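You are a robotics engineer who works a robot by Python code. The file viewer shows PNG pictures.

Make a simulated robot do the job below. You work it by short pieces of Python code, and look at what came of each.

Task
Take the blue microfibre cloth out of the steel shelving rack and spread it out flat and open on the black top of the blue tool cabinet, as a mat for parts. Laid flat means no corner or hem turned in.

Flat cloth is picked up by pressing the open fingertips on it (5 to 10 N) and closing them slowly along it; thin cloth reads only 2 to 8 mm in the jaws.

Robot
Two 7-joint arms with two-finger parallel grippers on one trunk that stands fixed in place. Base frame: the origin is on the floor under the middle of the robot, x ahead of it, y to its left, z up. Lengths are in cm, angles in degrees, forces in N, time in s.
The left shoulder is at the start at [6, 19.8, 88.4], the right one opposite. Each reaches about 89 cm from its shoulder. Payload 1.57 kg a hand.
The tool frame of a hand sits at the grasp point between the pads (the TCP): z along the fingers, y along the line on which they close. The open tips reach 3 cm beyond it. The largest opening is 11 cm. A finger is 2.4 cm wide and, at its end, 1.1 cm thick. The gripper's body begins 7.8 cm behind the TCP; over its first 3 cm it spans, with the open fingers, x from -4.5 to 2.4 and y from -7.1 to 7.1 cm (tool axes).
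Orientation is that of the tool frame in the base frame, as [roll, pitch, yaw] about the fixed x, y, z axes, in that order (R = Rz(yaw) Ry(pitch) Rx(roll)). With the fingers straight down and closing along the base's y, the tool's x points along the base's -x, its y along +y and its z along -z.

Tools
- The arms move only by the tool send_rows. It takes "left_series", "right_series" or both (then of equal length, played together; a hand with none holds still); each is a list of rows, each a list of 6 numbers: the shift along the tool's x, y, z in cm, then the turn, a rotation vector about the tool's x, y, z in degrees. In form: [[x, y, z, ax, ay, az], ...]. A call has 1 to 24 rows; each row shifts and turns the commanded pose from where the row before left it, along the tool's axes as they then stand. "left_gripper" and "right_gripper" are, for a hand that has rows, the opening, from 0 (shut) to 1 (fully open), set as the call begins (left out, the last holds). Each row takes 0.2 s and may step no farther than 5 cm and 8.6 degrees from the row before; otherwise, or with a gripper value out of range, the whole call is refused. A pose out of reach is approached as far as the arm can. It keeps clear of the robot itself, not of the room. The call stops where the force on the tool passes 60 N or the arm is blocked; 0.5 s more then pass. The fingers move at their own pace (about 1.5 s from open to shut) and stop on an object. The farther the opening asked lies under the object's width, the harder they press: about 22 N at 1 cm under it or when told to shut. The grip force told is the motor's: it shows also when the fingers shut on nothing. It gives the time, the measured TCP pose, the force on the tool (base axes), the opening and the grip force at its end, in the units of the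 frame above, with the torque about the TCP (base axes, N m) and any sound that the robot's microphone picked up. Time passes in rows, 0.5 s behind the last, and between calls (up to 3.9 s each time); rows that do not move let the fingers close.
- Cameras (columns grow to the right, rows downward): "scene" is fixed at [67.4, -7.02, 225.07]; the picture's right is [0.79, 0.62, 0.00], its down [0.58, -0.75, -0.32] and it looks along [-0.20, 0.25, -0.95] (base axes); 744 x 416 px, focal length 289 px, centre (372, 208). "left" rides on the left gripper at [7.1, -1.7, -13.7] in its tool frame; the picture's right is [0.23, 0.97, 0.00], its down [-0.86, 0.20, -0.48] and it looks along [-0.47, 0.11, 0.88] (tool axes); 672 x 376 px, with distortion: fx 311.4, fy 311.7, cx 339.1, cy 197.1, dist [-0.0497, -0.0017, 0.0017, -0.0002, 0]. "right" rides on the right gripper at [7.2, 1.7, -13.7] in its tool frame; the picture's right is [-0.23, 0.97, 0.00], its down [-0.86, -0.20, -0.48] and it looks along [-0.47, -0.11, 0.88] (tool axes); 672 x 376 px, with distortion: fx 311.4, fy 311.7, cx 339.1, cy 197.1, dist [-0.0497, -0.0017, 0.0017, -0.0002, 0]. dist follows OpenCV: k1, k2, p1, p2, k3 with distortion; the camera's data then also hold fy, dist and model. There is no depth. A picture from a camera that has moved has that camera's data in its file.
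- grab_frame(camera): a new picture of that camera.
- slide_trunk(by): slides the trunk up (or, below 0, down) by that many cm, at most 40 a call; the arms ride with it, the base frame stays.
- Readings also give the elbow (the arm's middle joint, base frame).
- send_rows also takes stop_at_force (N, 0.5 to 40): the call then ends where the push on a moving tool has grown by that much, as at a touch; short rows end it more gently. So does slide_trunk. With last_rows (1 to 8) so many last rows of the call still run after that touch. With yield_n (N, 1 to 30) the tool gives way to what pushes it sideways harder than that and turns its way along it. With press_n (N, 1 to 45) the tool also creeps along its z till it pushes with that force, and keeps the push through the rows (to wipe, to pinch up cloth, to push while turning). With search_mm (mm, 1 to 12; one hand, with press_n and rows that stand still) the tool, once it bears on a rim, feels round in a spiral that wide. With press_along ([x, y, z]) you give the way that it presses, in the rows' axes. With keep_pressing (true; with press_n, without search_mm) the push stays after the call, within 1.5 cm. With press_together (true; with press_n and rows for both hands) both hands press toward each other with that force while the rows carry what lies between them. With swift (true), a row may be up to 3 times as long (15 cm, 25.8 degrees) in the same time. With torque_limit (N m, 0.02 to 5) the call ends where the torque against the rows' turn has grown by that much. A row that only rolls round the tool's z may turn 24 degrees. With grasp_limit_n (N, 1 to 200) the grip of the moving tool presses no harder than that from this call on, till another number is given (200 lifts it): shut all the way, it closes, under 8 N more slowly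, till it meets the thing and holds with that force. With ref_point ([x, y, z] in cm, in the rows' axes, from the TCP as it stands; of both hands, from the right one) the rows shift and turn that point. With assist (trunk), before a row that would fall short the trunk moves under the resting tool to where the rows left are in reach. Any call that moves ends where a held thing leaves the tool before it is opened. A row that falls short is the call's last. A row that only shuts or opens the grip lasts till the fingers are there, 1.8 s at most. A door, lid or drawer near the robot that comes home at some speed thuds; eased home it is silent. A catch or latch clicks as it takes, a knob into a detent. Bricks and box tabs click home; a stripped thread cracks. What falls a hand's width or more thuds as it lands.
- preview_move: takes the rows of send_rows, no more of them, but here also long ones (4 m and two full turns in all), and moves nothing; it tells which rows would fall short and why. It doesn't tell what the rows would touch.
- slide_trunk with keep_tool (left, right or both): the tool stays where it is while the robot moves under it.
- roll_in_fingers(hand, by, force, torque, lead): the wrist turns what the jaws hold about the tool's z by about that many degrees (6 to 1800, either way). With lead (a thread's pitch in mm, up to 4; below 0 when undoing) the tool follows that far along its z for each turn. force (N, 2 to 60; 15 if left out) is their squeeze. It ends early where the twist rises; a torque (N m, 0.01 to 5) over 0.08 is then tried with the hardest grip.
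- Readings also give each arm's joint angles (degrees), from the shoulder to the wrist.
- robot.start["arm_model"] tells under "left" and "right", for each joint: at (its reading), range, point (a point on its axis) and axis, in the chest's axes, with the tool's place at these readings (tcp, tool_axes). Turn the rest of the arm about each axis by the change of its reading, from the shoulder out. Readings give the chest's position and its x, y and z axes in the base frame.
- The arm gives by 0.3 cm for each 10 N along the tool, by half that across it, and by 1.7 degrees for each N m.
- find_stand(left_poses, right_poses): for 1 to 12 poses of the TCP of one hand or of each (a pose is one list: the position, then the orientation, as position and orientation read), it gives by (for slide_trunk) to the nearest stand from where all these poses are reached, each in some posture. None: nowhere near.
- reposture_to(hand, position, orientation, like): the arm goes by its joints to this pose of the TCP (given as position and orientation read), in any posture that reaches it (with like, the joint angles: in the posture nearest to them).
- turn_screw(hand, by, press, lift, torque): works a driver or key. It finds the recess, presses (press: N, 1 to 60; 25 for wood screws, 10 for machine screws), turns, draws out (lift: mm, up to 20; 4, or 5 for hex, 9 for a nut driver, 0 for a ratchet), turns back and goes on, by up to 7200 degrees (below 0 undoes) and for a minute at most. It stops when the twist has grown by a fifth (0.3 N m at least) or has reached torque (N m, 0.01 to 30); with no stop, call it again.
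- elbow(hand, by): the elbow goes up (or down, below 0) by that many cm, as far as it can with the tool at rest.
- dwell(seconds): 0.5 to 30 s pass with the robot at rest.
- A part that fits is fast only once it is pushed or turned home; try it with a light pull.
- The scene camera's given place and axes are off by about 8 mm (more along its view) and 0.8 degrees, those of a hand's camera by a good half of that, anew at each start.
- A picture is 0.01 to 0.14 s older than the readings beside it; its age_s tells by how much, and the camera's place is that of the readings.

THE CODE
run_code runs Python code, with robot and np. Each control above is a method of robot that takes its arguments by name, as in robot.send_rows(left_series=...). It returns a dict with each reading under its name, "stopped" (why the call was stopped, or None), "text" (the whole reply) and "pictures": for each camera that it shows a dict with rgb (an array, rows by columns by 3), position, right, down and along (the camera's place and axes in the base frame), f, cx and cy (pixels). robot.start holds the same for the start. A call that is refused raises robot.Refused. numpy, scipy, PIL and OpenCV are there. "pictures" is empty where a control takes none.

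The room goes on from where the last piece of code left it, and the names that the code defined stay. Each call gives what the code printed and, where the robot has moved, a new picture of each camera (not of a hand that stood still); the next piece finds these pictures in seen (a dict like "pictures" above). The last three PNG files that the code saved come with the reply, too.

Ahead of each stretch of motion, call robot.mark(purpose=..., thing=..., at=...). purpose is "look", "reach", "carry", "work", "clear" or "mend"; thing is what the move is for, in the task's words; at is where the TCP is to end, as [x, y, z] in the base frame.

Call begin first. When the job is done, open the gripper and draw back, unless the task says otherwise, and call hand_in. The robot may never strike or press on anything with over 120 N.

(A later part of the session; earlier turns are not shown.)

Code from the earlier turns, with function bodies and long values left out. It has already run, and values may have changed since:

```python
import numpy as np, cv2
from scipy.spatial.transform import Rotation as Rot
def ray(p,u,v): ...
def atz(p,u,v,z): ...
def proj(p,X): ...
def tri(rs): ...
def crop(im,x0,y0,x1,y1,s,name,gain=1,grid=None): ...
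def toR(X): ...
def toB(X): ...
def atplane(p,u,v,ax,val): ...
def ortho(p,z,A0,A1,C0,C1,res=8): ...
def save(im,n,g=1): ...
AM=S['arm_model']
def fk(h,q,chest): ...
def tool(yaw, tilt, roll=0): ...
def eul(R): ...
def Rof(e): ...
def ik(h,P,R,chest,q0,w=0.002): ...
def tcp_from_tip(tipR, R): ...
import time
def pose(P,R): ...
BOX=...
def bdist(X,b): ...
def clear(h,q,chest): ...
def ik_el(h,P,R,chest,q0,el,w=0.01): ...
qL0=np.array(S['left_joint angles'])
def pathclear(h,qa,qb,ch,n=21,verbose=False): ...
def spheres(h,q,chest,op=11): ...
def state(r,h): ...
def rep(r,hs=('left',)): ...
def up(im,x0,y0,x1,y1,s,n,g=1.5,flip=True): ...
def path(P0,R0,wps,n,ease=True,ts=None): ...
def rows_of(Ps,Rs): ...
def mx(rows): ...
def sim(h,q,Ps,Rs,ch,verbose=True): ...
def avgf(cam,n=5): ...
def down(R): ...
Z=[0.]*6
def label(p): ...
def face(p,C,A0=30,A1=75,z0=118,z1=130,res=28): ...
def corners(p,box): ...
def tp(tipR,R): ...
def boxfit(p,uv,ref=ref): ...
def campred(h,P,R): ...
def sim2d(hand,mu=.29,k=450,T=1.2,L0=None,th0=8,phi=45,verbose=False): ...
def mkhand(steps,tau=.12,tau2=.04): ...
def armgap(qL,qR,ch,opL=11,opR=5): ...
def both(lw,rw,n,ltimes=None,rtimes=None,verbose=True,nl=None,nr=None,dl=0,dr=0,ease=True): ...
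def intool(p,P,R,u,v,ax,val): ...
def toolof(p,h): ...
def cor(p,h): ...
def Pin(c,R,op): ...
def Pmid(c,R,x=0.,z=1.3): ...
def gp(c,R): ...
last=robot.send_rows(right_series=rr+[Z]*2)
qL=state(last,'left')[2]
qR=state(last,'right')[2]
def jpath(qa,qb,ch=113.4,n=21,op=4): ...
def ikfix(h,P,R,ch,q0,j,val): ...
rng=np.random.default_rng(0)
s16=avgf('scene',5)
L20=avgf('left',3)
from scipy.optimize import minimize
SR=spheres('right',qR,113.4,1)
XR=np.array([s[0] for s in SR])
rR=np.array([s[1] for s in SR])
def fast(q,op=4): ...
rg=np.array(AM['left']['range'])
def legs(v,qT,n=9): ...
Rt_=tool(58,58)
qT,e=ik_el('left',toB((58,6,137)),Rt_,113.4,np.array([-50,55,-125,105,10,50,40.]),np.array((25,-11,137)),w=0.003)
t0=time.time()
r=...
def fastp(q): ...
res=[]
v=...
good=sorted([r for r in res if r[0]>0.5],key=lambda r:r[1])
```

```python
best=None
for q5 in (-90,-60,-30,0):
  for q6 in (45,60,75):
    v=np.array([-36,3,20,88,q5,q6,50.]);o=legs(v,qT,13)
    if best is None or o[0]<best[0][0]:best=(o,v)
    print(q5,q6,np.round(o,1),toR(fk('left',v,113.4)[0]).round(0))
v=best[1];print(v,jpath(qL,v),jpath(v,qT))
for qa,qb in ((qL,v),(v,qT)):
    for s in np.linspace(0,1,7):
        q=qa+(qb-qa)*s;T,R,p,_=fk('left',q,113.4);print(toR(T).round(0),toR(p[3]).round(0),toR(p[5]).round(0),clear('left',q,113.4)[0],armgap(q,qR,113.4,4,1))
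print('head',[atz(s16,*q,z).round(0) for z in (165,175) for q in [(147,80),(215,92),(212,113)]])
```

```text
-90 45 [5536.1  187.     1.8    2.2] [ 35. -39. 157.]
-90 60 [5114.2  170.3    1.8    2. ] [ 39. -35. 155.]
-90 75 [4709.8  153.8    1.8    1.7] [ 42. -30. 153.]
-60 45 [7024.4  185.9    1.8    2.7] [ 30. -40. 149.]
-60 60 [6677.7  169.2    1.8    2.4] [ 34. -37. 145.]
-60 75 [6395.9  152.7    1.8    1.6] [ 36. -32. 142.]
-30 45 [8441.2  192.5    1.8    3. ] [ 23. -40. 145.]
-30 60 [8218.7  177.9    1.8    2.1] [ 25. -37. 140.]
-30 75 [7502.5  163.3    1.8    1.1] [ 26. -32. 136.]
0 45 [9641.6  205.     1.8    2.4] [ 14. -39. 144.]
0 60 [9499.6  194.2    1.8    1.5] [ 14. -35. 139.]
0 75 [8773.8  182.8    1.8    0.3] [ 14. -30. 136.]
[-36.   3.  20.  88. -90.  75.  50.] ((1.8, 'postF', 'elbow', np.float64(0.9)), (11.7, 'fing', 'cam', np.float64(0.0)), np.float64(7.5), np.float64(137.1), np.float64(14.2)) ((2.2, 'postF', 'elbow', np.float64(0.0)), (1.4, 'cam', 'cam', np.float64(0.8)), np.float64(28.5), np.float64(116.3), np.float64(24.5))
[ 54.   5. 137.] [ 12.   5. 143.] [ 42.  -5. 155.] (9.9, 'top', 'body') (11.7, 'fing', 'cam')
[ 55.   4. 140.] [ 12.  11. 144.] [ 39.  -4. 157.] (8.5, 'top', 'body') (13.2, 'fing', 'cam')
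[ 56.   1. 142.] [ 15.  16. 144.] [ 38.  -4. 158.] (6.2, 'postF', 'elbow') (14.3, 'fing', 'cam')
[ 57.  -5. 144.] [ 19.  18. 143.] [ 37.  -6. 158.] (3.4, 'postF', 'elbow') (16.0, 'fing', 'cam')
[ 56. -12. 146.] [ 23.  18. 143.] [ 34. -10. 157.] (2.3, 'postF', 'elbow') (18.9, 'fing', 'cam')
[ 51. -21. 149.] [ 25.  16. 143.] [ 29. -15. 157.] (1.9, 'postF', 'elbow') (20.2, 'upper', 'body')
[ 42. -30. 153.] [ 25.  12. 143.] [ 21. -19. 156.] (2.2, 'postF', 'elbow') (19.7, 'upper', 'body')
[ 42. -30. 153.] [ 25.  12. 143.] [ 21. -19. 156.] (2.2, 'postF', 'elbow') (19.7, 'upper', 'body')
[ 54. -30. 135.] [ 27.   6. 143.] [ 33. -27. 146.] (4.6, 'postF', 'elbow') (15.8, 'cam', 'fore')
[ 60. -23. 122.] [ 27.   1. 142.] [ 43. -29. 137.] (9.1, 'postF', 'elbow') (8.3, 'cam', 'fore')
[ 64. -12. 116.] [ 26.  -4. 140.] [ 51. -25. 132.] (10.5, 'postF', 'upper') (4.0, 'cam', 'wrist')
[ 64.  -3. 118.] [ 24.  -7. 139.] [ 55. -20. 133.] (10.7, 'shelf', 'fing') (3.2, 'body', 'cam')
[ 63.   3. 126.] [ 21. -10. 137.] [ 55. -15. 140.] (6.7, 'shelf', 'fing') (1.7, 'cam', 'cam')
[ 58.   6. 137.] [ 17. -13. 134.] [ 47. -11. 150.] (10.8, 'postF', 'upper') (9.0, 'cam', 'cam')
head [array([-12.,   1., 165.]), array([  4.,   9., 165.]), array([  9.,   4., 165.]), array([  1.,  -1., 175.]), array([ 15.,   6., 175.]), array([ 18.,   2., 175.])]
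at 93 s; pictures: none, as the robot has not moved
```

```python
Rwant=tool(60,62)
def cost(x):
    v=np.r_[x[:6],50];qT=np.r_[x[6:12],x[12]]
    o=legs(v,qT,9)
    T,R,p,_=fk('left',qT,113.4);Tr=toR(T);el=toR(p[3])
    c=o[0]+1.0*np.linalg.norm(Tr-[57,12,135])+0.25*np.degrees(Rot.from_matrix(R@Rwant.T).magnitude())+max(0,el[1]+8)**2*2+max(0,abs(qT[5])-74)**2+max(0,abs(v[5])-76)**2+max(0,abs(qT[2])-136)**2
    return c
x=np.array([-36,3,20,70,-90,70, -55,55,-115,80,-15,65,50.]);fx=cost(x);sig=np.ones(13)*6
t0=time.time();k=0
while time.time()-t0<100:
    y=x+rng.normal(size=13)*sig*(rng.random(13)<.4)*rng.choice([.3,1,2]);fy=cost(y);k+=1
    if fy<fx:x,fx=y,fy
v=np.r_[x[:6],50];qT=x[6:13];print(k,fx,v.round(0),qT.round(0));print(jpath(qL,v),jpath(v,qT))
for qa,qb in ((qL,v),(v,qT)):
    for s in np.linspace(0,1,7):
        q=qa+(qb-qa)*s;T,R,p,_=fk('left',q,113.4);print(toR(T).round(0),toR(p[3]).round(0),toR(p[5]).round(0),clear('left',q,113.4)[0],armgap(q,qR,113.4,4,1))
print(toR(fk('left',qT,113.4)[1].T))
```

```text
4815 148.5002694698353 [-41.  -2.  21.  67. -85.  77.  50.] [-41.  44. -45.  28. -67.  74.  74.]
((2.3, 'postF', 'elbow', np.float64(0.8)), (11.7, 'fing', 'cam', np.float64(0.0)), np.float64(6.4), np.float64(137.1), np.float64(14.2)) ((2.3, 'postF', 'elbow', np.float64(0.05)), (14.3, 'upper', 'wrist', np.float64(1.0)), np.float64(2.0), np.float64(154.1), np.float64(29.0))
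[ 54.   5. 137.] [ 12.   5. 143.] [ 42.  -5. 155.] (9.9, 'top', 'body') (11.7, 'fing', 'cam')
[ 54.   3. 143.] [ 12.  11. 144.] [ 38.  -4. 159.] (7.9, 'top', 'body') (15.3, 'fing', 'cam')
[ 55.   0. 148.] [ 14.  16. 143.] [ 35.  -3. 162.] (7.7, 'postF', 'fore') (19.5, 'fing', 'cam')
[ 54.  -4. 152.] [ 18.  19. 143.] [ 33.  -2. 164.] (5.3, 'postF', 'elbow') (21.0, 'upper', 'body')
[ 53.  -9. 157.] [ 21.  19. 143.] [ 31.  -3. 166.] (3.1, 'postF', 'elbow') (20.9, 'upper', 'body')
[ 49. -14. 162.] [ 24.  18. 143.] [ 27.  -5. 167.] (2.4, 'postF', 'elbow') (20.5, 'upper', 'body')
[ 42. -20. 167.] [ 25.  15. 143.] [ 21.  -7. 168.] (2.5, 'postF', 'elbow') (20.2, 'upper', 'body')
[ 42. -20. 167.] [ 25.  15. 143.] [ 21.  -7. 168.] (2.5, 'postF', 'elbow') (20.2, 'upper', 'body')
[ 50. -23. 163.] [ 26.  11. 143.] [ 28. -13. 167.] (2.6, 'postF', 'elbow') (19.5, 'upper', 'body')
[ 56. -24. 159.] [ 27.   7. 143.] [ 34. -18. 165.] (4.7, 'postF', 'elbow') (18.8, 'upper', 'body')
[ 61. -25. 156.] [ 27.   3. 142.] [ 38. -22. 163.] (7.7, 'postF', 'elbow') (17.8, 'upper', 'body')
[ 65. -24. 154.] [ 28.  -1. 141.] [ 41. -25. 160.] (9.7, 'postF', 'upper') (17.1, 'upper', 'body')
[ 67. -24. 154.] [ 28.  -5. 139.] [ 43. -28. 158.] (10.3, 'postF', 'upper') (16.0, 'upper', 'wrist')
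[ 67. -25. 155.] [ 28.  -8. 137.] [ 43. -31. 157.] (10.6, 'postF', 'upper') (14.3, 'upper', 'wrist')
[[ 0.02 -0.27 -0.96]
 [-0.26  0.93 -0.27]
 [ 0.97  0.25 -0.05]]
at 93 s; pictures: none, as the robot has not moved
```

```python
def simq(h,q,wps,n,ch=113.4):
    T,R,_,_=fk(h,q,ch);Ps,Rs=path(T,R,wps,n,ease=False);out=[]
    for P,R in zip(Ps[1:],Rs[1:]):
        q,e=ik(h,P,R,ch,q,w=0.01);out.append((q,e))
    return out
Rb=tool(74,56);Re=tool(88,56)
WP=[(toB((56,8,136)),tool(62,60)),(toB((54.5,34,124.6))-Rb@[0,0,3],Rb),(toB((54.5,48.5,124.6))-Re@[0,0,3],Re)]
v=np.array([-38,1,22,86,-85,74,50.])
for qT in ([-45,45,-65,68,-50,70,60],[-45,52,-85,66,-35,70,60],[-45,58,-100,66,-20,72,55],[-50,50,-90,70,-35,72,62]):
    qT=np.array(qT,float);T,R,p,_=fk('left',qT,113.4)
    print(qT,toR(T).round(0),toR(R[:,2]),toR(p[3]).round(0),jpath(v,qT))
    o=simq('left',qT,WP,16)
    for i in (5,9,12,15):
        q=o[i][0];print('    ',q.round(0),round(o[i][1],1),toR(fk('left',q,113.4)[0]).round(0),toR(fk('left',q,113.4)[2][3]).round(0),[c for c in clear('left',q,113.4) if c[1]!='shelf'][:1],armgap(q,qR,113.4,11,1))
print(jpath(qL,v))
```

```text
[-45.  45. -65.  68. -50.  70.  60.] [ 73. -14. 130.] [ 0.75  0.56 -0.35] [ 27.  -8. 138.] ((2.3, 'postF', 'elbow', np.float64(0.05)), (12.9, 'cam', 'cam', np.float64(1.0)), np.float64(11.0), np.float64(127.5), np.float64(29.2))
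     [ -82.   44. -113.   92.  -36.   80.   78.] 0.0 [ 57.   6. 136.] [ 15.  -2. 142.] [(10.8, 'postF', 'upper')] (7.1, 'cam', 'cam')
     [ -91.   45. -136.  113.  -38.   66.   80.] 0.0 [ 54.  21. 130.] [ 12.   1. 142.] [(4.7, 'postF', 'body')] (7.3, 'cam', 'cam')
     [ -84.   37. -146.  115.  -45.   55.   81.] 0.0 [ 54.  33. 126.] [ 17.   3. 144.] [(0.8, 'postF', 'fore')] (9.5, 'cam', 'fing')
     [ -70.   20. -145.  100.  -51.   56.   83.] 0.0 [ 54.  46. 126.] [ 25.   9. 144.] [(-5.9, 'postF', 'elbow')] (17.7, 'cam', 'fing')
[-45.  52. -85.  66. -35.  70.  60.] [ 73.  -6. 133.] [ 0.64  0.71 -0.31] [ 27. -10. 136.] ((2.3, 'postF', 'elbow', np.float64(0.05)), (11.1, 'cam', 'cam', np.float64(0.9)), np.float64(16.1), np.float64(125.6), np.float64(29.2))
     [ -83.   48. -120.   96.  -31.   78.   75.] 0.0 [ 55.   9. 136.] [ 13.  -3. 141.] [(10.8, 'postF', 'upper')] (7.2, 'cam', 'cam')
     [ -88.   47. -138.  115.  -35.   62.   77.] 0.0 [ 53.  23. 129.] [ 13.  -1. 142.] [(3.9, 'postF', 'body')] (8.2, 'cam', 'body')
     [ -78.   38. -144.  115.  -42.   52.   78.] 0.0 [ 54.  34. 126.] [ 18.   2. 143.] [(0.7, 'postF', 'fore')] (9.9, 'cam', 'fing')
     [ -67.   21. -143.  100.  -49.   55.   82.] 0.0 [ 54.  46. 126.] [ 25.   9. 144.] [(-5.5, 'postF', 'elbow')] (17.7, 'cam', 'fing')
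[ -45.   58. -100.   66.  -20.   72.   55.] [ 71.  -2. 135.] [ 0.54  0.77 -0.34] [ 27. -11. 135.] ((2.3, 'postF', 'elbow', np.float64(0.05)), (9.4, 'cam', 'cam', np.float64(0.8)), np.float64(19.8), np.float64(122.9), np.float64(29.3))
     [ -77.   59. -129.   99.  -17.   72.   65.] 0.0 [ 54.  11. 135.] [ 13.  -8. 138.] [(9.2, 'postF', 'fing')] (7.1, 'cam', 'cam')
     [ -75.   54. -138.  116.  -22.   54.   65.] 0.0 [ 53.  24. 128.] [ 15.  -6. 140.] [(3.9, 'postF', 'body')] (8.0, 'cam', 'body')
     [ -63.   44. -140.  114.  -27.   46.   66.] 0.0 [ 54.  35. 126.] [ 21.  -3. 142.] [(2.2, 'postF', 'fore')] (10.2, 'cam', 'fing')
     [ -46.   29. -133.  100.  -33.   48.   71.] 0.0 [ 54.  46. 126.] [ 28.   4. 142.] [(-2.0, 'postF', 'elbow')] (17.7, 'cam', 'fing')
[-50.  50. -90.  70. -35.  72.  62.] [ 71.  -3. 135.] [ 0.59  0.74 -0.33] [ 25.  -9. 137.] ((2.3, 'postF', 'elbow', np.float64(0.05)), (9.6, 'cam', 'cam', np.float64(0.9)), np.float64(17.9), np.float64(126.1), np.float64(29.2))
     [ -86.   49. -124.   99.  -30.   77.   75.] 0.0 [ 54.  10. 135.] [ 13.  -3. 141.] [(9.3, 'postF', 'fing')] (7.1, 'cam', 'cam')
     [ -86.   46. -139.  116.  -36.   59.   77.] 0.0 [ 53.  24. 128.] [ 13.  -1. 142.] [(3.9, 'postF', 'body')] (8.1, 'cam', 'body')
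     [ -77.   37. -144.  114.  -42.   52.   78.] 0.0 [ 54.  35. 126.] [ 19.   2. 143.] [(0.5, 'postF', 'fore')] (10.2, 'cam', 'fing')
     [ -66.   21. -142.  100.  -49.   55.   81.] 0.0 [ 54.  46. 126.] [ 25.   9. 144.] [(-5.4, 'postF', 'elbow')] (17.7, 'cam', 'fing')
((2.2, 'postF', 'elbow', np.float64(0.95)), (11.7, 'fing', 'cam', np.float64(0.0)), np.float64(7.4), np.float64(137.1), np.float64(14.2))
at 93 s; pictures: none, as the robot has not moved
```

```python
HEAD=np.array([3,3,168.])
def fast(q,op=4):
    o=spheres('left',q,113.4,op);Xb=np.array([s[0] for s in o]);r=np.array([s[1] for s in o]);X=toR(Xb)
    c=(bdist(X,BOX['postF'])-r).min()
    c2=min((bdist(X,BOX[n])-r).min() for n in ('shelf','top','cab','postB','wall'))
    g=(np.linalg.norm(Xb[:,None]-XR[None],axis=2)-r[:,None]-rR[None]).min()
    hd=(np.linalg.norm(Xb-HEAD,axis=1)-r).min()-12
    return min(c,c2-1.5),min(g,hd),Xb[-1]*0+fk('left',q,113.4)[0]
def multi(qs,n=8):
    L_=0;pen=0;cm=99;gm=99;dm=0
    for qa,qb in zip(qs[:-1],qs[1:]):
        res=[fast(qa+(qb-qa)*s) for s in np.linspace(0,1,n)]
        T=np.array([r[2] for r in res]);L_+=np.linalg.norm(np.diff(T,axis=0),axis=1).sum()
        u=(T[-1]-T[0]);u/=np.linalg.norm(u);dev=np.linalg.norm(np.cross(T-T[0],u),axis=1).max();dm=max(dm,dev)
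        sink=min(T[0,2],T[-1,2])-T[:,2].min()
        c=np.array([r[0] for r in res]);g=np.array([r[1] for r in res]);cm=min(cm,c.min());gm=min(gm,g.min())
        pen+=(np.maximum(0,2.3-c)**2).sum()*30+(np.maximum(0,6.5-g)**2).sum()*5+max(0,dev-15)**2*5+max(0,sink-3)**2*10
        L_+=0.1*np.abs(qb-qa).max()
    return L_+pen,L_,cm,gm,dm
Rpb=tool(76,56);Ppb=toB((54.2,28,128))-Rpb@[0,0,3]
qpb,e=ik_el('left',Ppb,Rpb,113.4,np.array([-40,65,-135,110,20,50,30.]),np.array((29,-14,130)),w=0.003);print(qpb.round(0),e,toR(fk('left',qpb,113.4)[2][3]),fast(qpb),clear('left',qpb,113.4))
def cost(x):
    a=np.r_[x[:6],50];b=np.r_[x[6:12],42]
    return multi([qL,a,b,qpb])[0]+sum(max(0,abs(q[5])-76)**2 for q in (a,b))
x=np.array([-38,1,22,86,-85,74, -48,50,-85,66,-30,72.]);fx=cost(x)
t0=time.time();k=0
while time.time()-t0<100:
    y=x+rng.normal(size=12)*6*(rng.random(12)<.4)*rng.choice([.3,1,2]);fy=cost(y);k+=1
    if fy<fx:x,fx=y,fy
va=np.r_[x[:6],50];vb=np.r_[x[6:12],42];print(k,fx,va.round(0),vb.round(0),multi([qL,va,vb,qpb],21))
for qa,qb in ((qL,va),(va,vb),(vb,qpb)):
    for s in np.linspace(0,1,6):
        q=qa+(qb-qa)*s;T,R,p,_=fk('left',q,113.4);print(toR(T).round(0),toR(p[3]).round(0),toR(p[5]).round(0),clear('left',q,113.4)[0],armgap(q,qR,113.4,4,1))
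```

```text
[ -38.   75. -145.  110.   26.   61.   27.] 2.9751952679978658e-05 [ 27.32 -15.63 128.85] (np.float64(3.4592012730768626), np.float64(7.454050061162533), array([ 19.81,  55.99, 129.68])) [(5.0, 'shelf', 'fing'), (5.3, 'postF', 'body'), (9.5, 'top', 'wrist')]
3744 179.2103847938836 [ -44.   -2.   14.   88. -121.   76.   50.] [-40.  51. -85.  50. -32.  75.  42.] (np.float64(235.90870767048577), np.float64(177.00158725452448), np.float64(1.2283536376326896), np.float64(6.140285152054993), np.float64(10.19052897128367))
[ 54.   5. 137.] [ 12.   5. 143.] [ 42.  -5. 155.] (9.9, 'top', 'body') (11.7, 'fing', 'cam')
[ 55.   6. 143.] [ 12.  13. 144.] [ 38.  -3. 158.] (6.5, 'top', 'body') (16.5, 'fing', 'cam')
[ 57.   3. 148.] [ 15.  18. 143.] [ 36.  -3. 159.] (5.9, 'postF', 'elbow') (19.6, 'cam', 'cam')
[ 57.  -3. 154.] [ 20.  20. 143.] [ 34.  -6. 159.] (3.0, 'postF', 'elbow') (21.0, 'upper', 'body')
[ 53. -12. 161.] [ 24.  18. 143.] [ 29. -11. 159.] (2.3, 'postF', 'elbow') (20.6, 'upper', 'body')
[ 42. -21. 168.] [ 25.  15. 143.] [ 20. -14. 159.] (2.2, 'postF', 'elbow') (20.1, 'upper', 'body')
[ 42. -21. 168.] [ 25.  15. 143.] [ 20. -14. 159.] (2.2, 'postF', 'elbow') (20.1, 'upper', 'body')
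[ 57. -24. 155.] [ 26.   9. 143.] [ 33. -22. 154.] (2.8, 'postF', 'elbow') (19.1, 'upper', 'body')
[ 67. -20. 144.] [ 28.   4. 142.] [ 44. -25. 150.] (6.3, 'postF', 'elbow') (16.7, 'cam', 'cam')
[ 72. -14. 138.] [ 29.  -1. 141.] [ 52. -25. 146.] (5.7, 'wall', 'fing') (13.3, 'cam', 'cam')
[ 74.  -9. 137.] [ 29.  -5. 138.] [ 57. -23. 145.] (2.8, 'wall', 'fing') (13.0, 'cam', 'cam')
[ 74.  -8. 140.] [ 29.  -9. 136.] [ 57. -24. 147.] (2.1, 'wall', 'fing') (12.9, 'upper', 'wrist')
[ 74.  -8. 140.] [ 29.  -9. 136.] [ 57. -24. 147.] (2.1, 'wall', 'fing') (12.9, 'upper', 'wrist')
[ 74.   0. 134.] [ 29. -10. 135.] [ 61. -18. 143.] (2.4, 'wall', 'fing') (10.0, 'cam', 'cam')
[ 71.   9. 131.] [ 29. -12. 133.] [ 62. -12. 141.] (5.1, 'wall', 'fing') (6.9, 'cam', 'cam')
[ 66.  16. 129.] [ 29. -13. 132.] [ 60.  -5. 141.] (2.0, 'postB', 'fing') (6.3, 'cam', 'cam')
[ 60.  22. 129.] [ 28. -14. 130.] [ 55.   1. 142.] (3.1, 'shelf', 'fing') (7.8, 'cam', 'fing')
[ 54.  26. 130.] [ 27. -16. 129.] [ 49.   6. 143.] (5.0, 'shelf', 'fing') (7.5, 'elbow', 'fore')
at 93 s; pictures: none, as the robot has not moved
```

```python
BOX['wall']=((77,-200,0),(100,200,300));BOX['postB']=((72.5,12.8,0),(79,19,160))
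def cost(x):
    a=np.r_[x[:6],50];b=x[6:13]
    return multi([qL,a,b,qpb],10)[0]+sum(max(0,abs(q[5])-77)**2 for q in (a,b))+max(0,abs(b[2])-142)**2
sols=[]
for x in (np.array([-44,-2,14,88,-121,76, -55,52,-95,66,-30,75,50.]),np.array([-44,-2,14,88,-121,76, -62,55,-110,75,-25,75,55.])):
    fx=cost(x);t0=time.time()
    while time.time()-t0<80:
        y=x+rng.normal(size=13)*5*(rng.random(13)<.4)*rng.choice([.3,1,2]);fy=cost(y)
        if fy<fx:x,fx=y,fy
    sols.append((fx,x));print(fx,x.round(0))
fx,x=min(sols,key=lambda s:s[0])
va=np.r_[x[:6],50];vb=x[6:13];print(multi([qL,va,vb,qpb],21))
for qa,qb in ((qL,va),(va,vb),(vb,qpb)):
    for s in np.linspace(0,1,6):
        q=qa+(qb-qa)*s;T,R,p,_=fk('left',q,113.4);print(toR(T).round(0),toR(p[3]).round(0),toR(p[5]).round(0),clear('left',q,113.4)[0],armgap(q,qR,113.4,4,1))
```

```text
144.76619825553504 [ -38.    1.   19.   90.  -83.   77. -149.    2. -101.   80.  -62.   76.
   56.]
153.86650879610693 [ -43.    0.   15.   91.  -93.   78.  -94.   20. -107.   75.  -29.   78.
   83.]
(np.float64(148.36809630935142), np.float64(143.35716568416137), np.float64(2.030302346882584), np.float64(6.344589936546189), np.float64(11.274346406841614))
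[ 54.   5. 137.] [ 12.   5. 143.] [ 42.  -5. 155.] (9.9, 'top', 'body') (11.7, 'fing', 'cam')
[ 55.   3. 140.] [ 12.  12. 144.] [ 39.  -4. 157.] (8.7, 'top', 'body') (12.8, 'fing', 'cam')
[ 56.  -1. 142.] [ 16.  17. 143.] [ 37.  -5. 158.] (5.5, 'postF', 'elbow') (13.7, 'fing', 'cam')
[ 55.  -9. 144.] [ 21.  19. 143.] [ 35.  -8. 158.] (2.9, 'postF', 'elbow') (15.8, 'fing', 'cam')
[ 51. -19. 147.] [ 24.  17. 143.] [ 29. -13. 157.] (2.4, 'postF', 'elbow') (20.4, 'upper', 'body')
[ 41. -28. 151.] [ 25.  13. 143.] [ 20. -17. 156.] (2.2, 'postF', 'elbow') (19.9, 'upper', 'body')
[ 41. -28. 151.] [ 25.  13. 143.] [ 20. -17. 156.] (2.2, 'postF', 'elbow') (19.9, 'upper', 'body')
[ 42. -28. 150.] [ 25.  13. 143.] [ 22. -17. 157.] (2.2, 'postF', 'elbow') (19.9, 'upper', 'body')
[ 43. -28. 149.] [ 25.  13. 143.] [ 23. -17. 158.] (2.4, 'postF', 'elbow') (19.9, 'upper', 'body')
[ 43. -28. 149.] [ 25.  13. 143.] [ 24. -17. 159.] (2.6, 'postF', 'elbow') (20.0, 'upper', 'body')
[ 44. -27. 149.] [ 25.  14. 143.] [ 25. -16. 160.] (2.7, 'postF', 'elbow') (20.1, 'upper', 'body')
[ 44. -26. 149.] [ 25.  14. 143.] [ 26. -15. 161.] (2.7, 'postF', 'elbow') (20.1, 'upper', 'body')
[ 44. -26. 149.] [ 25.  14. 143.] [ 26. -15. 161.] (2.7, 'postF', 'elbow') (20.1, 'upper', 'body')
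[ 54. -16. 141.] [ 19.  13. 144.] [ 35. -14. 157.] (7.3, 'postF', 'elbow') (14.5, 'fing', 'cam')
[ 59.  -4. 135.] [ 15.   7. 144.] [ 43. -10. 152.] (10.8, 'postF', 'upper') (9.0, 'fing', 'cam')
[ 59.   8. 131.] [ 14.  -2. 142.] [ 47.  -4. 149.] (6.6, 'shelf', 'fing') (6.9, 'cam', 'cam')
[ 57.  18. 129.] [ 19. -11. 137.] [ 49.   2. 146.] (3.6, 'shelf', 'fing') (7.3, 'cam', 'cam')
[ 54.  26. 130.] [ 27. -16. 129.] [ 49.   6. 143.] (5.0, 'shelf', 'fing') (7.5, 'elbow', 'fore')
at 93 s; pictures: none, as the robot has not moved
```

```python
def lim(q): return (np.maximum(0,np.abs(q)-np.array([121,80,141,140,155,77,165]))**2).sum()
def search(cost,x,T):
    fx=cost(x);t0=time.time()
    while time.time()-t0<T:
        y=x+rng.normal(size=len(x))*5*(rng.random(len(x))<.45)*rng.choice([.3,1,2]);fy=cost(y)
        if fy<fx:x,fx=y,fy
    return fx,x
c1=lambda x:multi([qL,x,qpb],12)[0]+lim(x)
f1,x1=search(c1,np.array([-120,8,-55,85,-70,76,52.]),50);print(f1,x1.round(0),multi([qL,x1,qpb],21))
c2=lambda x:multi([qL,x[:7],x[7:],qpb],10)[0]+lim(x[:7])+lim(x[7:])
f2,x2=search(c2,np.array([-38,1,19,90,-83,77,50,-120,6,-80,80,-62,76,56.]),80);print(f2,x2.round(0),multi([qL,x2[:7],x2[7:],qpb],21))
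```

```text
2933.567086243403 [-126.   38.  -72.  100. -130.   85.   26.] (np.float64(4605.441885797506), np.float64(225.98672073496388), np.float64(-3.122004052819786), np.float64(3.566189141077589), np.float64(23.8672693968274))
148.56015522225783 [ -32.    1.   26.  101.  -80.   78.   60. -120.   13. -116.   85.  -40.
   77.   58.] (np.float64(151.54412900035797), np.float64(147.18402926476338), np.float64(2.051954088503191), np.float64(6.564220031436889), np.float64(7.558924948711775))
at 93 s; pictures: none, as the robot has not moved
```

```python
va=x2[:7];vb=x2[7:]
for qa,qb in ((qL,va),(va,vb),(vb,qpb)):
    for s in np.linspace(0,1,6):
        q=qa+(qb-qa)*s;T,R,p,_=fk('left',q,113.4);print(toR(T).round(0),toR(p[3]).round(0),toR(p[5]).round(0),clear('left',q,113.4)[0],armgap(q,qR,113.4,4,1))
def goq(h,q):
    T,R,_,_=fk(h,q,last['chest position'][2])
    return robot.reposture_to(hand=h,position=[float(x) for x in T],orientation=[float(x) for x in eul(R)],like=[float(x) for x in q])
robot.mark(purpose='reach',thing='grey box that stands on the cloth',at=[float(x) for x in Ppb])
last=goq('left',va);rep(last,('left','right'))
qa=state(last,'left')[2];print(multi([qa,vb,qpb],21))
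```

```text
[ 54.   5. 137.] [ 12.   5. 143.] [ 42.  -5. 155.] (9.9, 'top', 'body') (11.7, 'fing', 'cam')
[ 54.   3. 138.] [ 13.  12. 144.] [ 39.  -5. 156.] (8.9, 'postF', 'elbow') (10.8, 'fing', 'cam')
[ 55.  -3. 138.] [ 16.  17. 143.] [ 38.  -6. 155.] (5.6, 'postF', 'elbow') (9.8, 'fing', 'cam')
[ 53. -11. 139.] [ 21.  18. 143.] [ 34. -11. 154.] (3.6, 'postF', 'elbow') (10.5, 'fing', 'cam')
[ 48. -21. 140.] [ 24.  17. 143.] [ 28. -16. 152.] (2.7, 'postF', 'elbow') (16.3, 'fing', 'cam')
[ 38. -30. 142.] [ 25.  13. 143.] [ 18. -19. 150.] (2.2, 'postF', 'elbow') (19.8, 'cam', 'elbow')
[ 38. -30. 142.] [ 25.  13. 143.] [ 18. -19. 150.] (2.2, 'postF', 'elbow') (19.8, 'cam', 'elbow')
[ 44. -29. 137.] [ 26.  12. 143.] [ 25. -22. 149.] (2.3, 'postF', 'elbow') (17.7, 'cam', 'elbow')
[ 50. -26. 134.] [ 25.  11. 144.] [ 31. -22. 149.] (3.0, 'postF', 'elbow') (16.1, 'fing', 'cam')
[ 54. -21. 133.] [ 24.  11. 144.] [ 36. -21. 149.] (4.0, 'postF', 'elbow') (11.9, 'fing', 'cam')
[ 57. -15. 134.] [ 23.  11. 144.] [ 40. -17. 151.] (4.6, 'postF', 'elbow') (9.2, 'fing', 'cam')
[ 59.  -9. 136.] [ 22.  13. 144.] [ 44. -10. 155.] (3.4, 'postF', 'elbow') (9.4, 'fing', 'cam')
[ 59.  -9. 136.] [ 22.  13. 144.] [ 44. -10. 155.] (3.4, 'postF', 'elbow') (9.4, 'fing', 'cam')
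[ 60.   0. 133.] [ 18.   9. 144.] [ 47.  -6. 152.] (6.7, 'postF', 'elbow') (9.6, 'fing', 'cam')
[ 60.   8. 130.] [ 16.   2. 143.] [ 49.  -2. 150.] (5.7, 'shelf', 'fing') (7.3, 'fing', 'fing')
[ 58.  15. 129.] [ 17.  -5. 140.] [ 49.   2. 148.] (4.3, 'shelf', 'fing') (7.0, 'fing', 'fing')
[ 56.  21. 129.] [ 21. -12. 136.] [ 49.   5. 146.] (3.8, 'shelf', 'fing') (8.9, 'cam', 'cam')
[ 54.  26. 130.] [ 27. -16. 129.] [ 49.   6. 143.] (5.0, 'shelf', 'fing') (7.5, 'elbow', 'fore')
left TCP [ 38.05 -30.4  141.93] z [ 0.82 -0.46 -0.33] y [0.56 0.76 0.33] elbow [ 25.44  13.04 143.27] [-25.6   1.8  33.1 100.5 -80.2  78.2  59.2] F [0.3, 0.1, 0.2] op 3.8 0.1 [(2.1, 'postF', 'elbow'), (8.0, 'top', 'elbow'), (8.2, 'shelf', 'upper')]
right TCP [ 58.42   8.24 118.87] z [0.62 0.78 0.1 ] y [ 0.78 -0.61 -0.09] elbow [ 17.88 -31.85 110.11] [ -8.9 101.2  83.2  80.9 123.2  -7.8 -37.2] F [-0.6, 1.1, 0.5] op 0.22 22.2 [(0.1, 'shelf', 'fing'), (8.7, 'cab', 'elbow'), (9.2, 'postB', 'fing')]
stopped None chest 113.48 t 96.3
(np.float64(100.8644570511992), np.float64(95.29256986510654), np.float64(2.0648476885123976), np.float64(6.564461262759163), np.float64(7.845788175980524))
at 96 s; pictures: scene, left
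```

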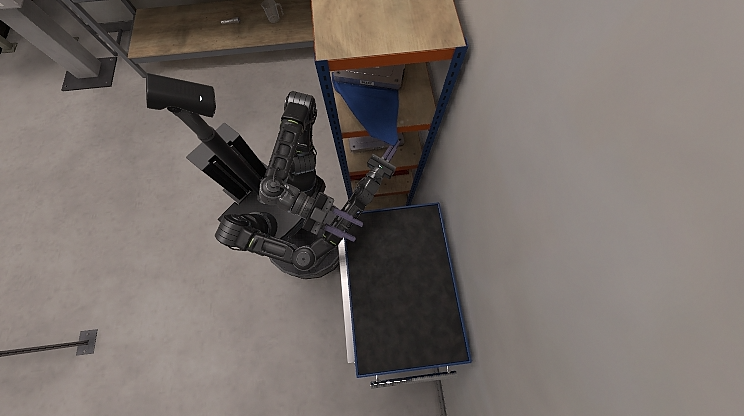

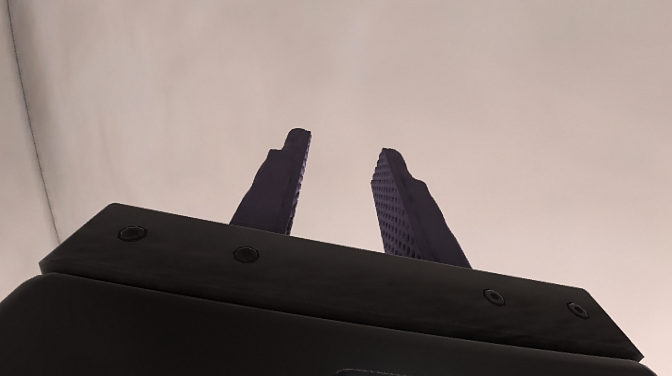

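```python
last=goq('left',vb);rep(last,('left','right'))
qb=state(last,'left')[2];print(multi([qb,qpb],21))
```

```text
left TCP [ 59.45  -8.68 135.81] z [ 0.63  0.06 -0.77] y [-0.17  0.98 -0.06] elbow [ 18.12   9.27 144.4 ] [-105.4   22.6 -112.5   84.4  -25.6   72.2   49.2] F [0.3, -0.1, -0.4] op 3.8 0.0 [(7.7, 'postF', 'elbow'), (8.5, 'top', 'elbow'), (10.9, 'shelf', 'upper')]
right TCP [ 58.44   8.25 118.86] z [0.62 0.78 0.1 ] y [ 0.79 -0.61 -0.09] elbow [ 17.88 -31.85 110.11] [ -8.8 101.2  83.2  81.  123.2  -7.8 -37.2] F [-0.7, 0.0, -1.0] op 0.22 22.3 [(0.1, 'shelf', 'fing'), (8.7, 'cab', 'elbow'), (9.2, 'postB', 'fing')]
stopped None chest 113.51 t 100.6
(np.float64(54.52148748350228), np.float64(44.24347778004953), np.float64(1.9662462359179984), np.float64(6.344834831193827), np.float64(5.125593004990103))
at 101 s; pictures: scene, left
```

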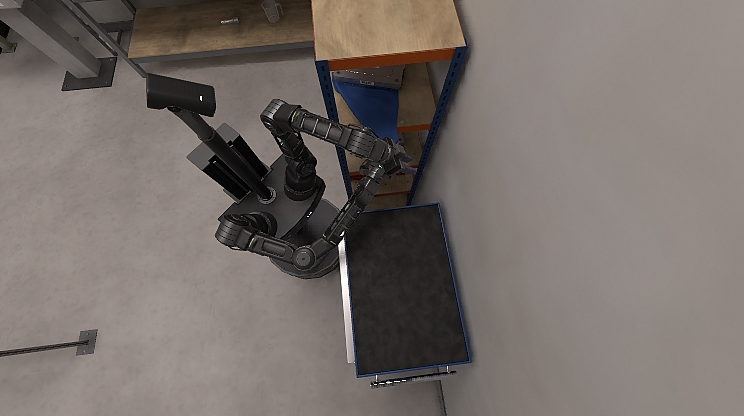

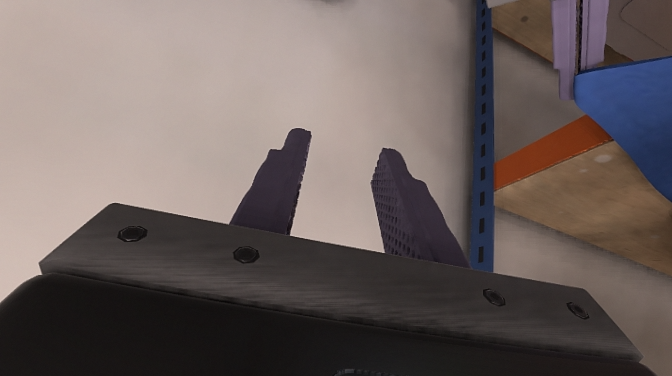

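```python
Rpb=tool(76,56);Ppb=toB((54.5,27.5,128))-Rpb@[0,0,3]
qpb,e=ik_el('left',Ppb,Rpb,113.5,qpb,np.array((29,-14,130)),w=0.003);print(qpb.round(0),multi([qb,qpb],21))
last=goq('left',qpb);rep(last,('left','right'))
print(armgap(state(last,'left')[2],state(last,'right')[2],113.5,11,1))
L21=avgf('left',4);s17=avgf('scene',3)
up(L21['rgb'],0,0,672,300,2,'a.png',2)
save(ortho(cor(L21,'left'),122.4,30,80,10,60,14),'b.png',2)
```

```text
[ -38.   76. -145.  110.   25.   61.   28.] (np.float64(49.63665256282045), np.float64(43.556890321525586), np.float64(2.031920035316395), np.float64(6.287229441802822), np.float64(4.885671475373703))
left TCP [ 54.01  25.14 129.83] z [ 0.2   0.8  -0.56] y [-0.97  0.25  0.  ] elbow [ 26.78 -15.44 129.15] [ -39.1   75.  -144.8  109.7   24.    60.8   28.9] F [-0.2, 0.0, 0.1] op 3.8 0.1 [(5.1, 'shelf', 'fing'), (5.4, 'postF', 'body'), (9.6, 'top', 'wrist')]
right TCP [ 58.44   8.25 118.86] z [0.62 0.78 0.1 ] y [ 0.79 -0.61 -0.09] elbow [ 17.88 -31.85 110.11] [ -8.9 101.1  83.1  81.  123.3  -7.7 -37. ] F [-0.1, 0.7, 1.7] op 0.22 22.1 [(0.1, 'shelf', 'fing'), (8.7, 'cab', 'elbow'), (9.2, 'postB', 'fing')]
stopped None chest 113.46 t 103.7
(7.8, 'elbow', 'fore')
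at 104 s; pictures: scene, left, a.png, b.png
```

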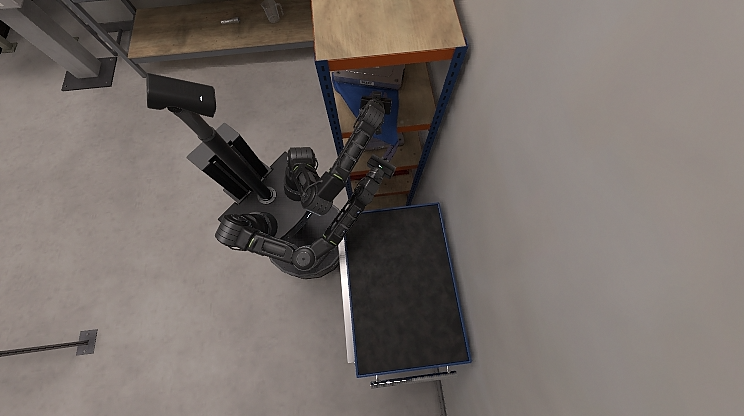

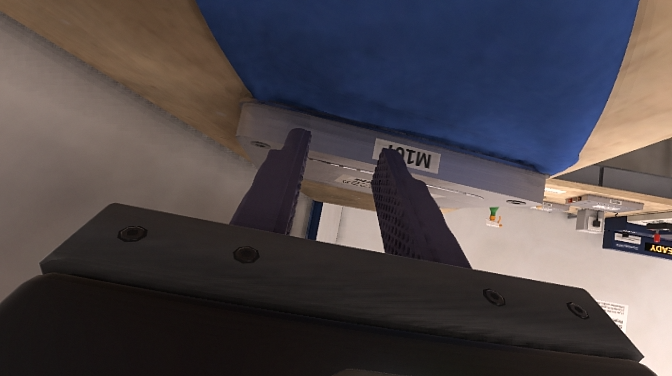

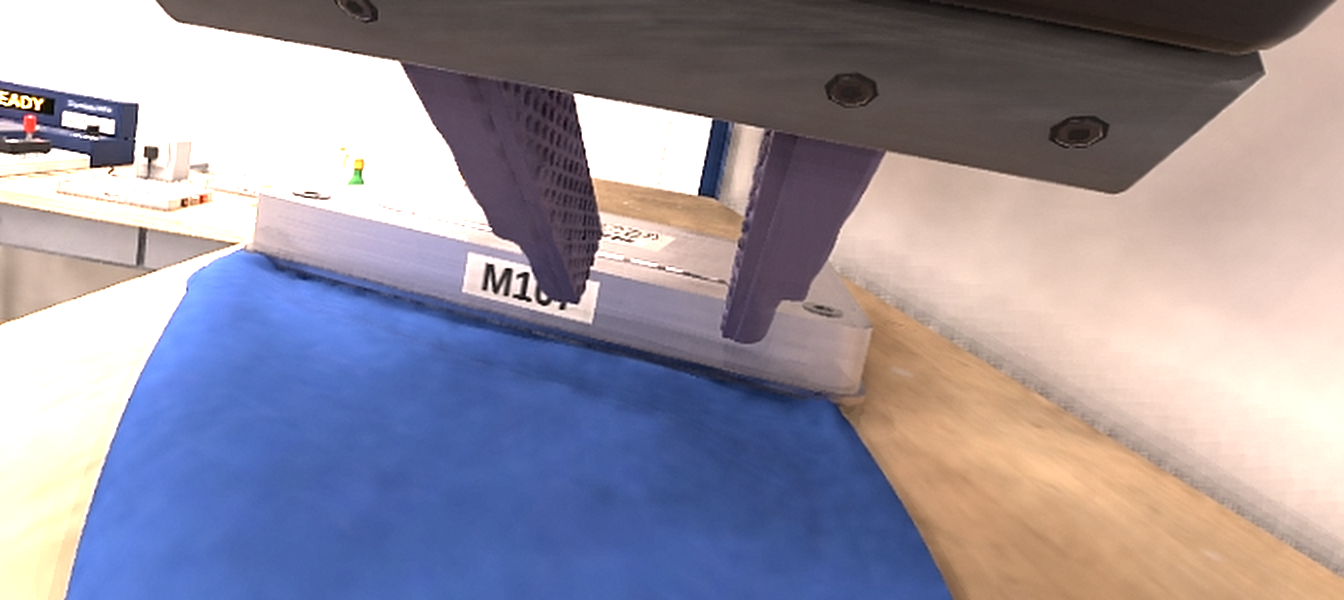

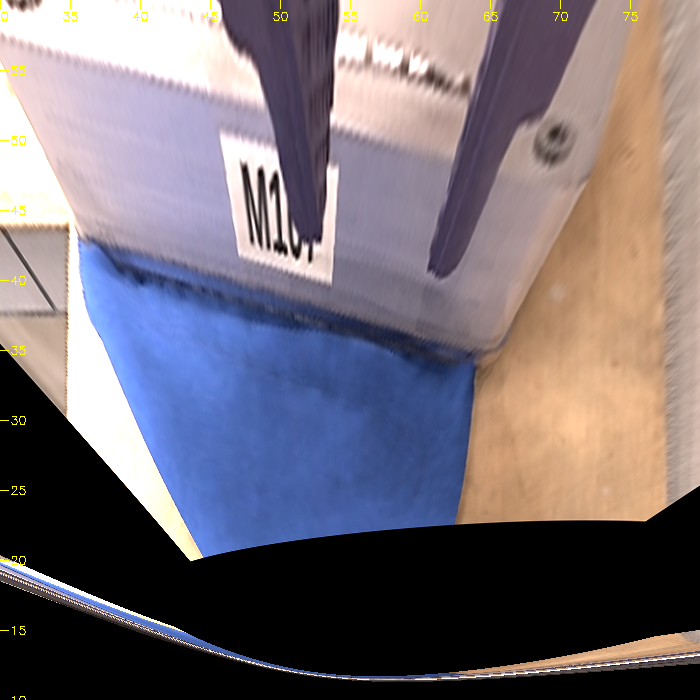

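```python
TF=np.array([-1.2,0,3.0])
def fp(c,R): return toB(c)-R@TF
P0,R0,q0=state(last,'left');print(toR(P0+R0@TF))
Rb=tool(74.5,58)
lw=[(fp((54.0,35.0,125.1),Rb),Rb)]
lr,rr,Q=both(lw,None,7)
robot.mark(purpose='reach',thing='grey box that stands on the cloth',at=[float(x) for x in lw[-1][0]])
last=robot.send_rows(left_series=lr,left_gripper=0.85);rep(last,('left','right'))
L22=avgf('left',3);up(L22['rgb'],0,0,672,300,2,'a.png',2)
```

```text
[ 54.78  28.2  129.14]
steps (np.float64(1.3), np.float64(0.4)) (np.float64(0.0), np.float64(0.0))
1 L [ 54.  27. 129.] [ -39.   74. -144.  112.   25.   57.   28.] 0.0 (4.1, 'shelf', 'fing') | R [ 58.   8. 119.] [ -9. 101.  83.  81. 123.  -8. -37.] 0.0 (0.1, 'shelf', 'fing') | (7.8, 'cam', 'fing')
3 L [ 54.  29. 127.] [ -38.   73. -143.  116.   25.   51.   26.] 0.0 (2.7, 'shelf', 'fing') | R [ 58.   8. 119.] [ -9. 101.  83.  81. 123.  -8. -37.] 0.0 (0.1, 'shelf', 'fing') | (6.9, 'cam', 'fing')
5 L [ 53.  31. 126.] [ -38.   71. -142.  119.   26.   46.   24.] 0.0 (1.4, 'shelf', 'fing') | R [ 58.   8. 119.] [ -9. 101.  83.  81. 123.  -8. -37.] 0.0 (0.1, 'shelf', 'fing') | (6.2, 'cam', 'fing')
6 L [ 53.  32. 126.] [ -37.   71. -142.  120.   27.   44.   24.] 0.0 (1.0, 'shelf', 'fing') | R [ 58.   8. 119.] [ -9. 101.  83.  81. 123.  -8. -37.] 0.0 (0.1, 'shelf', 'fing') | (6.2, 'cam', 'fing')
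every row is in reach
left TCP [ 53.03  31.86 125.56] z [ 0.22  0.82 -0.53] y [-0.97  0.26 -0.  ] elbow [ 27.79 -14.3  130.67] [ -37.9   71.2 -141.9  120.2   26.2   44.2   24.3] F [-0.6, 0.5, -0.4] op 9.33 0.0 [(0.9, 'shelf', 'fing'), (4.5, 'postF', 'body'), (11.6, 'top', 'wrist')]
right TCP [ 58.44   8.25 118.87] z [0.62 0.78 0.1 ] y [ 0.78 -0.61 -0.09] elbow [ 17.88 -31.85 110.11] [ -8.8 101.1  83.1  81.  123.3  -7.7 -37.1] F [-1.2, 0.3, -0.3] op 0.22 22.3 [(0.2, 'shelf', 'fing'), (8.7, 'cab', 'elbow'), (9.2, 'postB', 'fing')]
stopped None chest 113.46 t 105.5
at 106 s; pictures: scene, left, a.png
```

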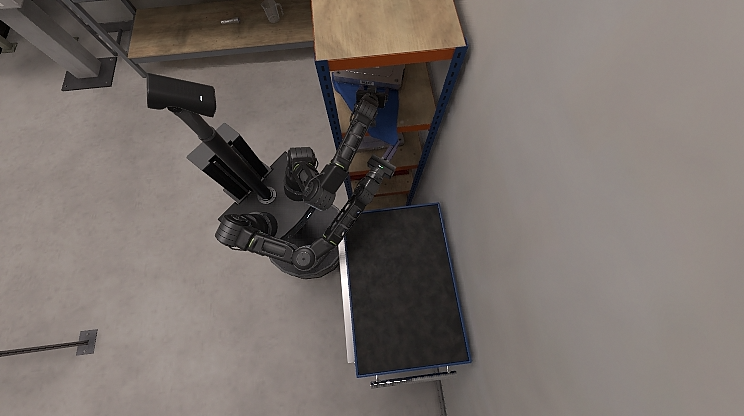

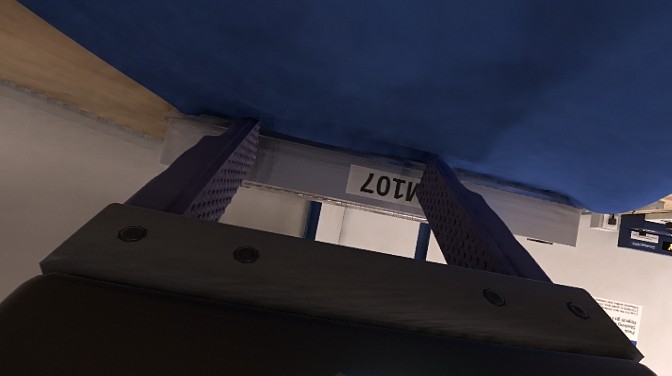

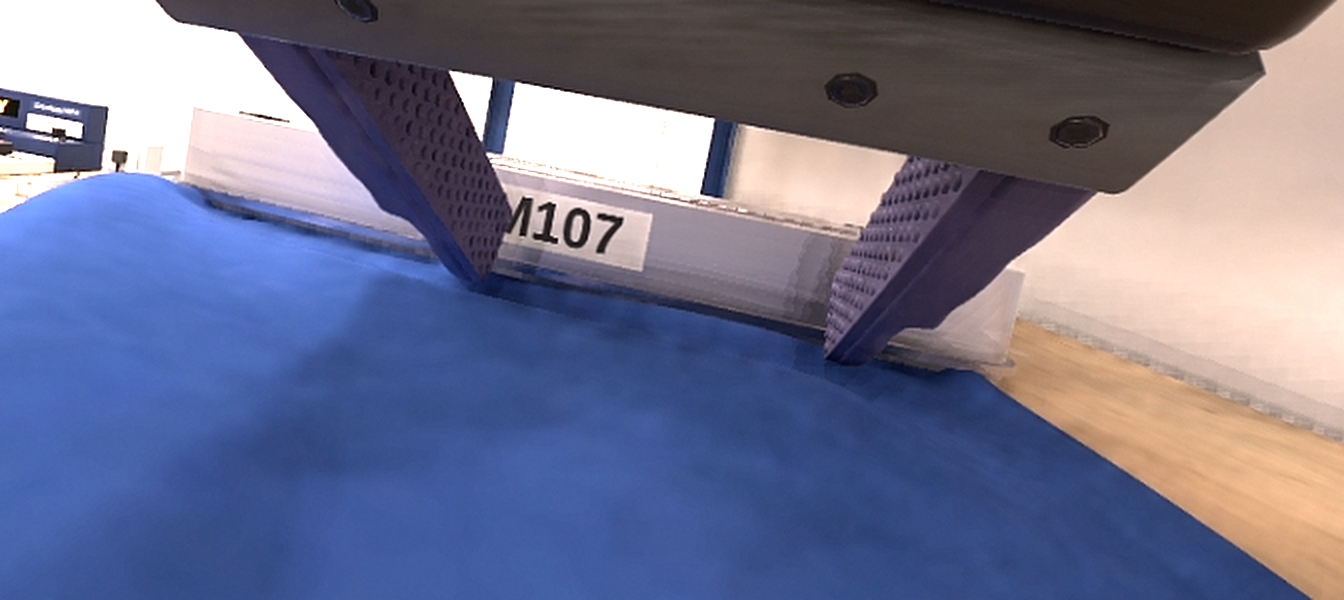

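```python
R1_=tool(81,58)
lw=[(fp((54.1,36.3,125.4),Rb),Rb),(fp((54.5,42.0,125.4),R1_),R1_)]
lr,rr,Q=both(lw,None,12,ease=False)
robot.mark(purpose='work',thing='grey box that stands on the cloth',at=[float(x) for x in lw[-1][0]])
last=robot.send_rows(left_series=lr+[Z]*3,stop_at_force=40);rep(last,('left','right'))
for h in ('left','right'):print(h,toR(last.get(h+'_mean force',last[h+'_ft_force'])),last[h+'_wrist_torque'])
L23=avgf('left',3);up(L23['rgb'],0,0,672,300,2,'a.png',2)
R13=avgf('right',3);crop(R13['rgb'].clip(0,255).astype(np.uint8),0,40,450,260,3,'b.png',2)
```

```text
steps (np.float64(0.6), np.float64(0.9)) (np.float64(0.0), np.float64(0.0))
1 L [ 53.  33. 126.] [ -37.   69. -142.  119.   26.   43.   23.] 0.0 (1.3, 'shelf', 'fing') | R [ 58.   8. 119.] [ -9. 101.  83.  81. 123.  -8. -37.] 0.0 (0.0, 'shelf', 'fing') | (6.7, 'cam', 'fing')
3 L [ 53.  34. 126.] [ -36.   67. -141.  118.   26.   42.   23.] 0.0 (1.3, 'shelf', 'fing') | R [ 58.   8. 119.] [ -9. 101.  83.  81. 123.  -8. -37.] 0.0 (0.0, 'shelf', 'fing') | (7.2, 'cam', 'fing')
5 L [ 54.  35. 126.] [ -34.   66. -141.  117.   26.   42.   23.] 0.0 (1.3, 'shelf', 'fing') | R [ 58.   8. 119.] [ -9. 101.  83.  81. 123.  -8. -37.] 0.0 (0.0, 'shelf', 'fing') | (7.5, 'cam', 'fing')
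7 L [ 54.  36. 126.] [ -31.   65. -140.  115.   26.   42.   24.] 0.0 (1.3, 'shelf', 'fing') | R [ 58.   8. 119.] [ -9. 101.  83.  81. 123.  -8. -37.] 0.0 (0.0, 'shelf', 'fing') | (8.0, 'cam', 'fing')
9 L [ 54.  38. 126.] [ -29.   64. -139.  113.   26.   43.   25.] 0.0 (1.3, 'shelf', 'fing') | R [ 58.   8. 119.] [ -9. 101.  83.  81. 123.  -8. -37.] 0.0 (0.0, 'shelf', 'fing') | (7.4, 'elbow', 'cam')
11 L [ 54.  39. 126.] [ -26.   62. -138.  112.   26.   43.   26.] 0.0 (1.3, 'shelf', 'fing') | R [ 58.   8. 119.] [ -9. 101.  83.  81. 123.  -8. -37.] 0.0 (0.0, 'shelf', 'fing') | (6.9, 'elbow', 'cam')
every row is in reach
left TCP [ 54.05  36.85 126.14] z [ 0.21  0.81 -0.54] y [-0.97  0.26  0.01] elbow [ 30.29 -10.39 133.35] [ -33.2   62.6 -140.6  115.2   25.6   41.    21.9] F [4.2, -11.9, 1.1] op 9.29 0.0 [(1.4, 'shelf', 'fing'), (4.7, 'postF', 'fore'), (10.5, 'top', 'wrist')]
right TCP [ 58.11  10.27 119.21] z [0.59 0.8  0.1 ] y [ 0.81 -0.59 -0.07] elbow [ 18.54 -30.8  110.27] [-11.3 101.8  84.4  79.4 122.9  -9.2 -37.7] F [-7.0, 9.7, 4.7] op 0.22 22.1 [(-1.7, 'shelf', 'fing'), (8.3, 'postB', 'fing'), (8.8, 'cab', 'elbow')]
stopped stopped in row 13 (left hand): the force on the tool changed by as much as was asked; the commanded pose now lies on the row's line, as far along as the tool got chest 113.46 t 109.0
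left [ -5.44 -11.38   1.1 ] [0.02, -0.03, -0.5]
right [ 1.91 11.81  4.7 ] [-0.12, -0.12, 0.09]
at 109 s; pictures: scene, right, left, a.png, b.png
```

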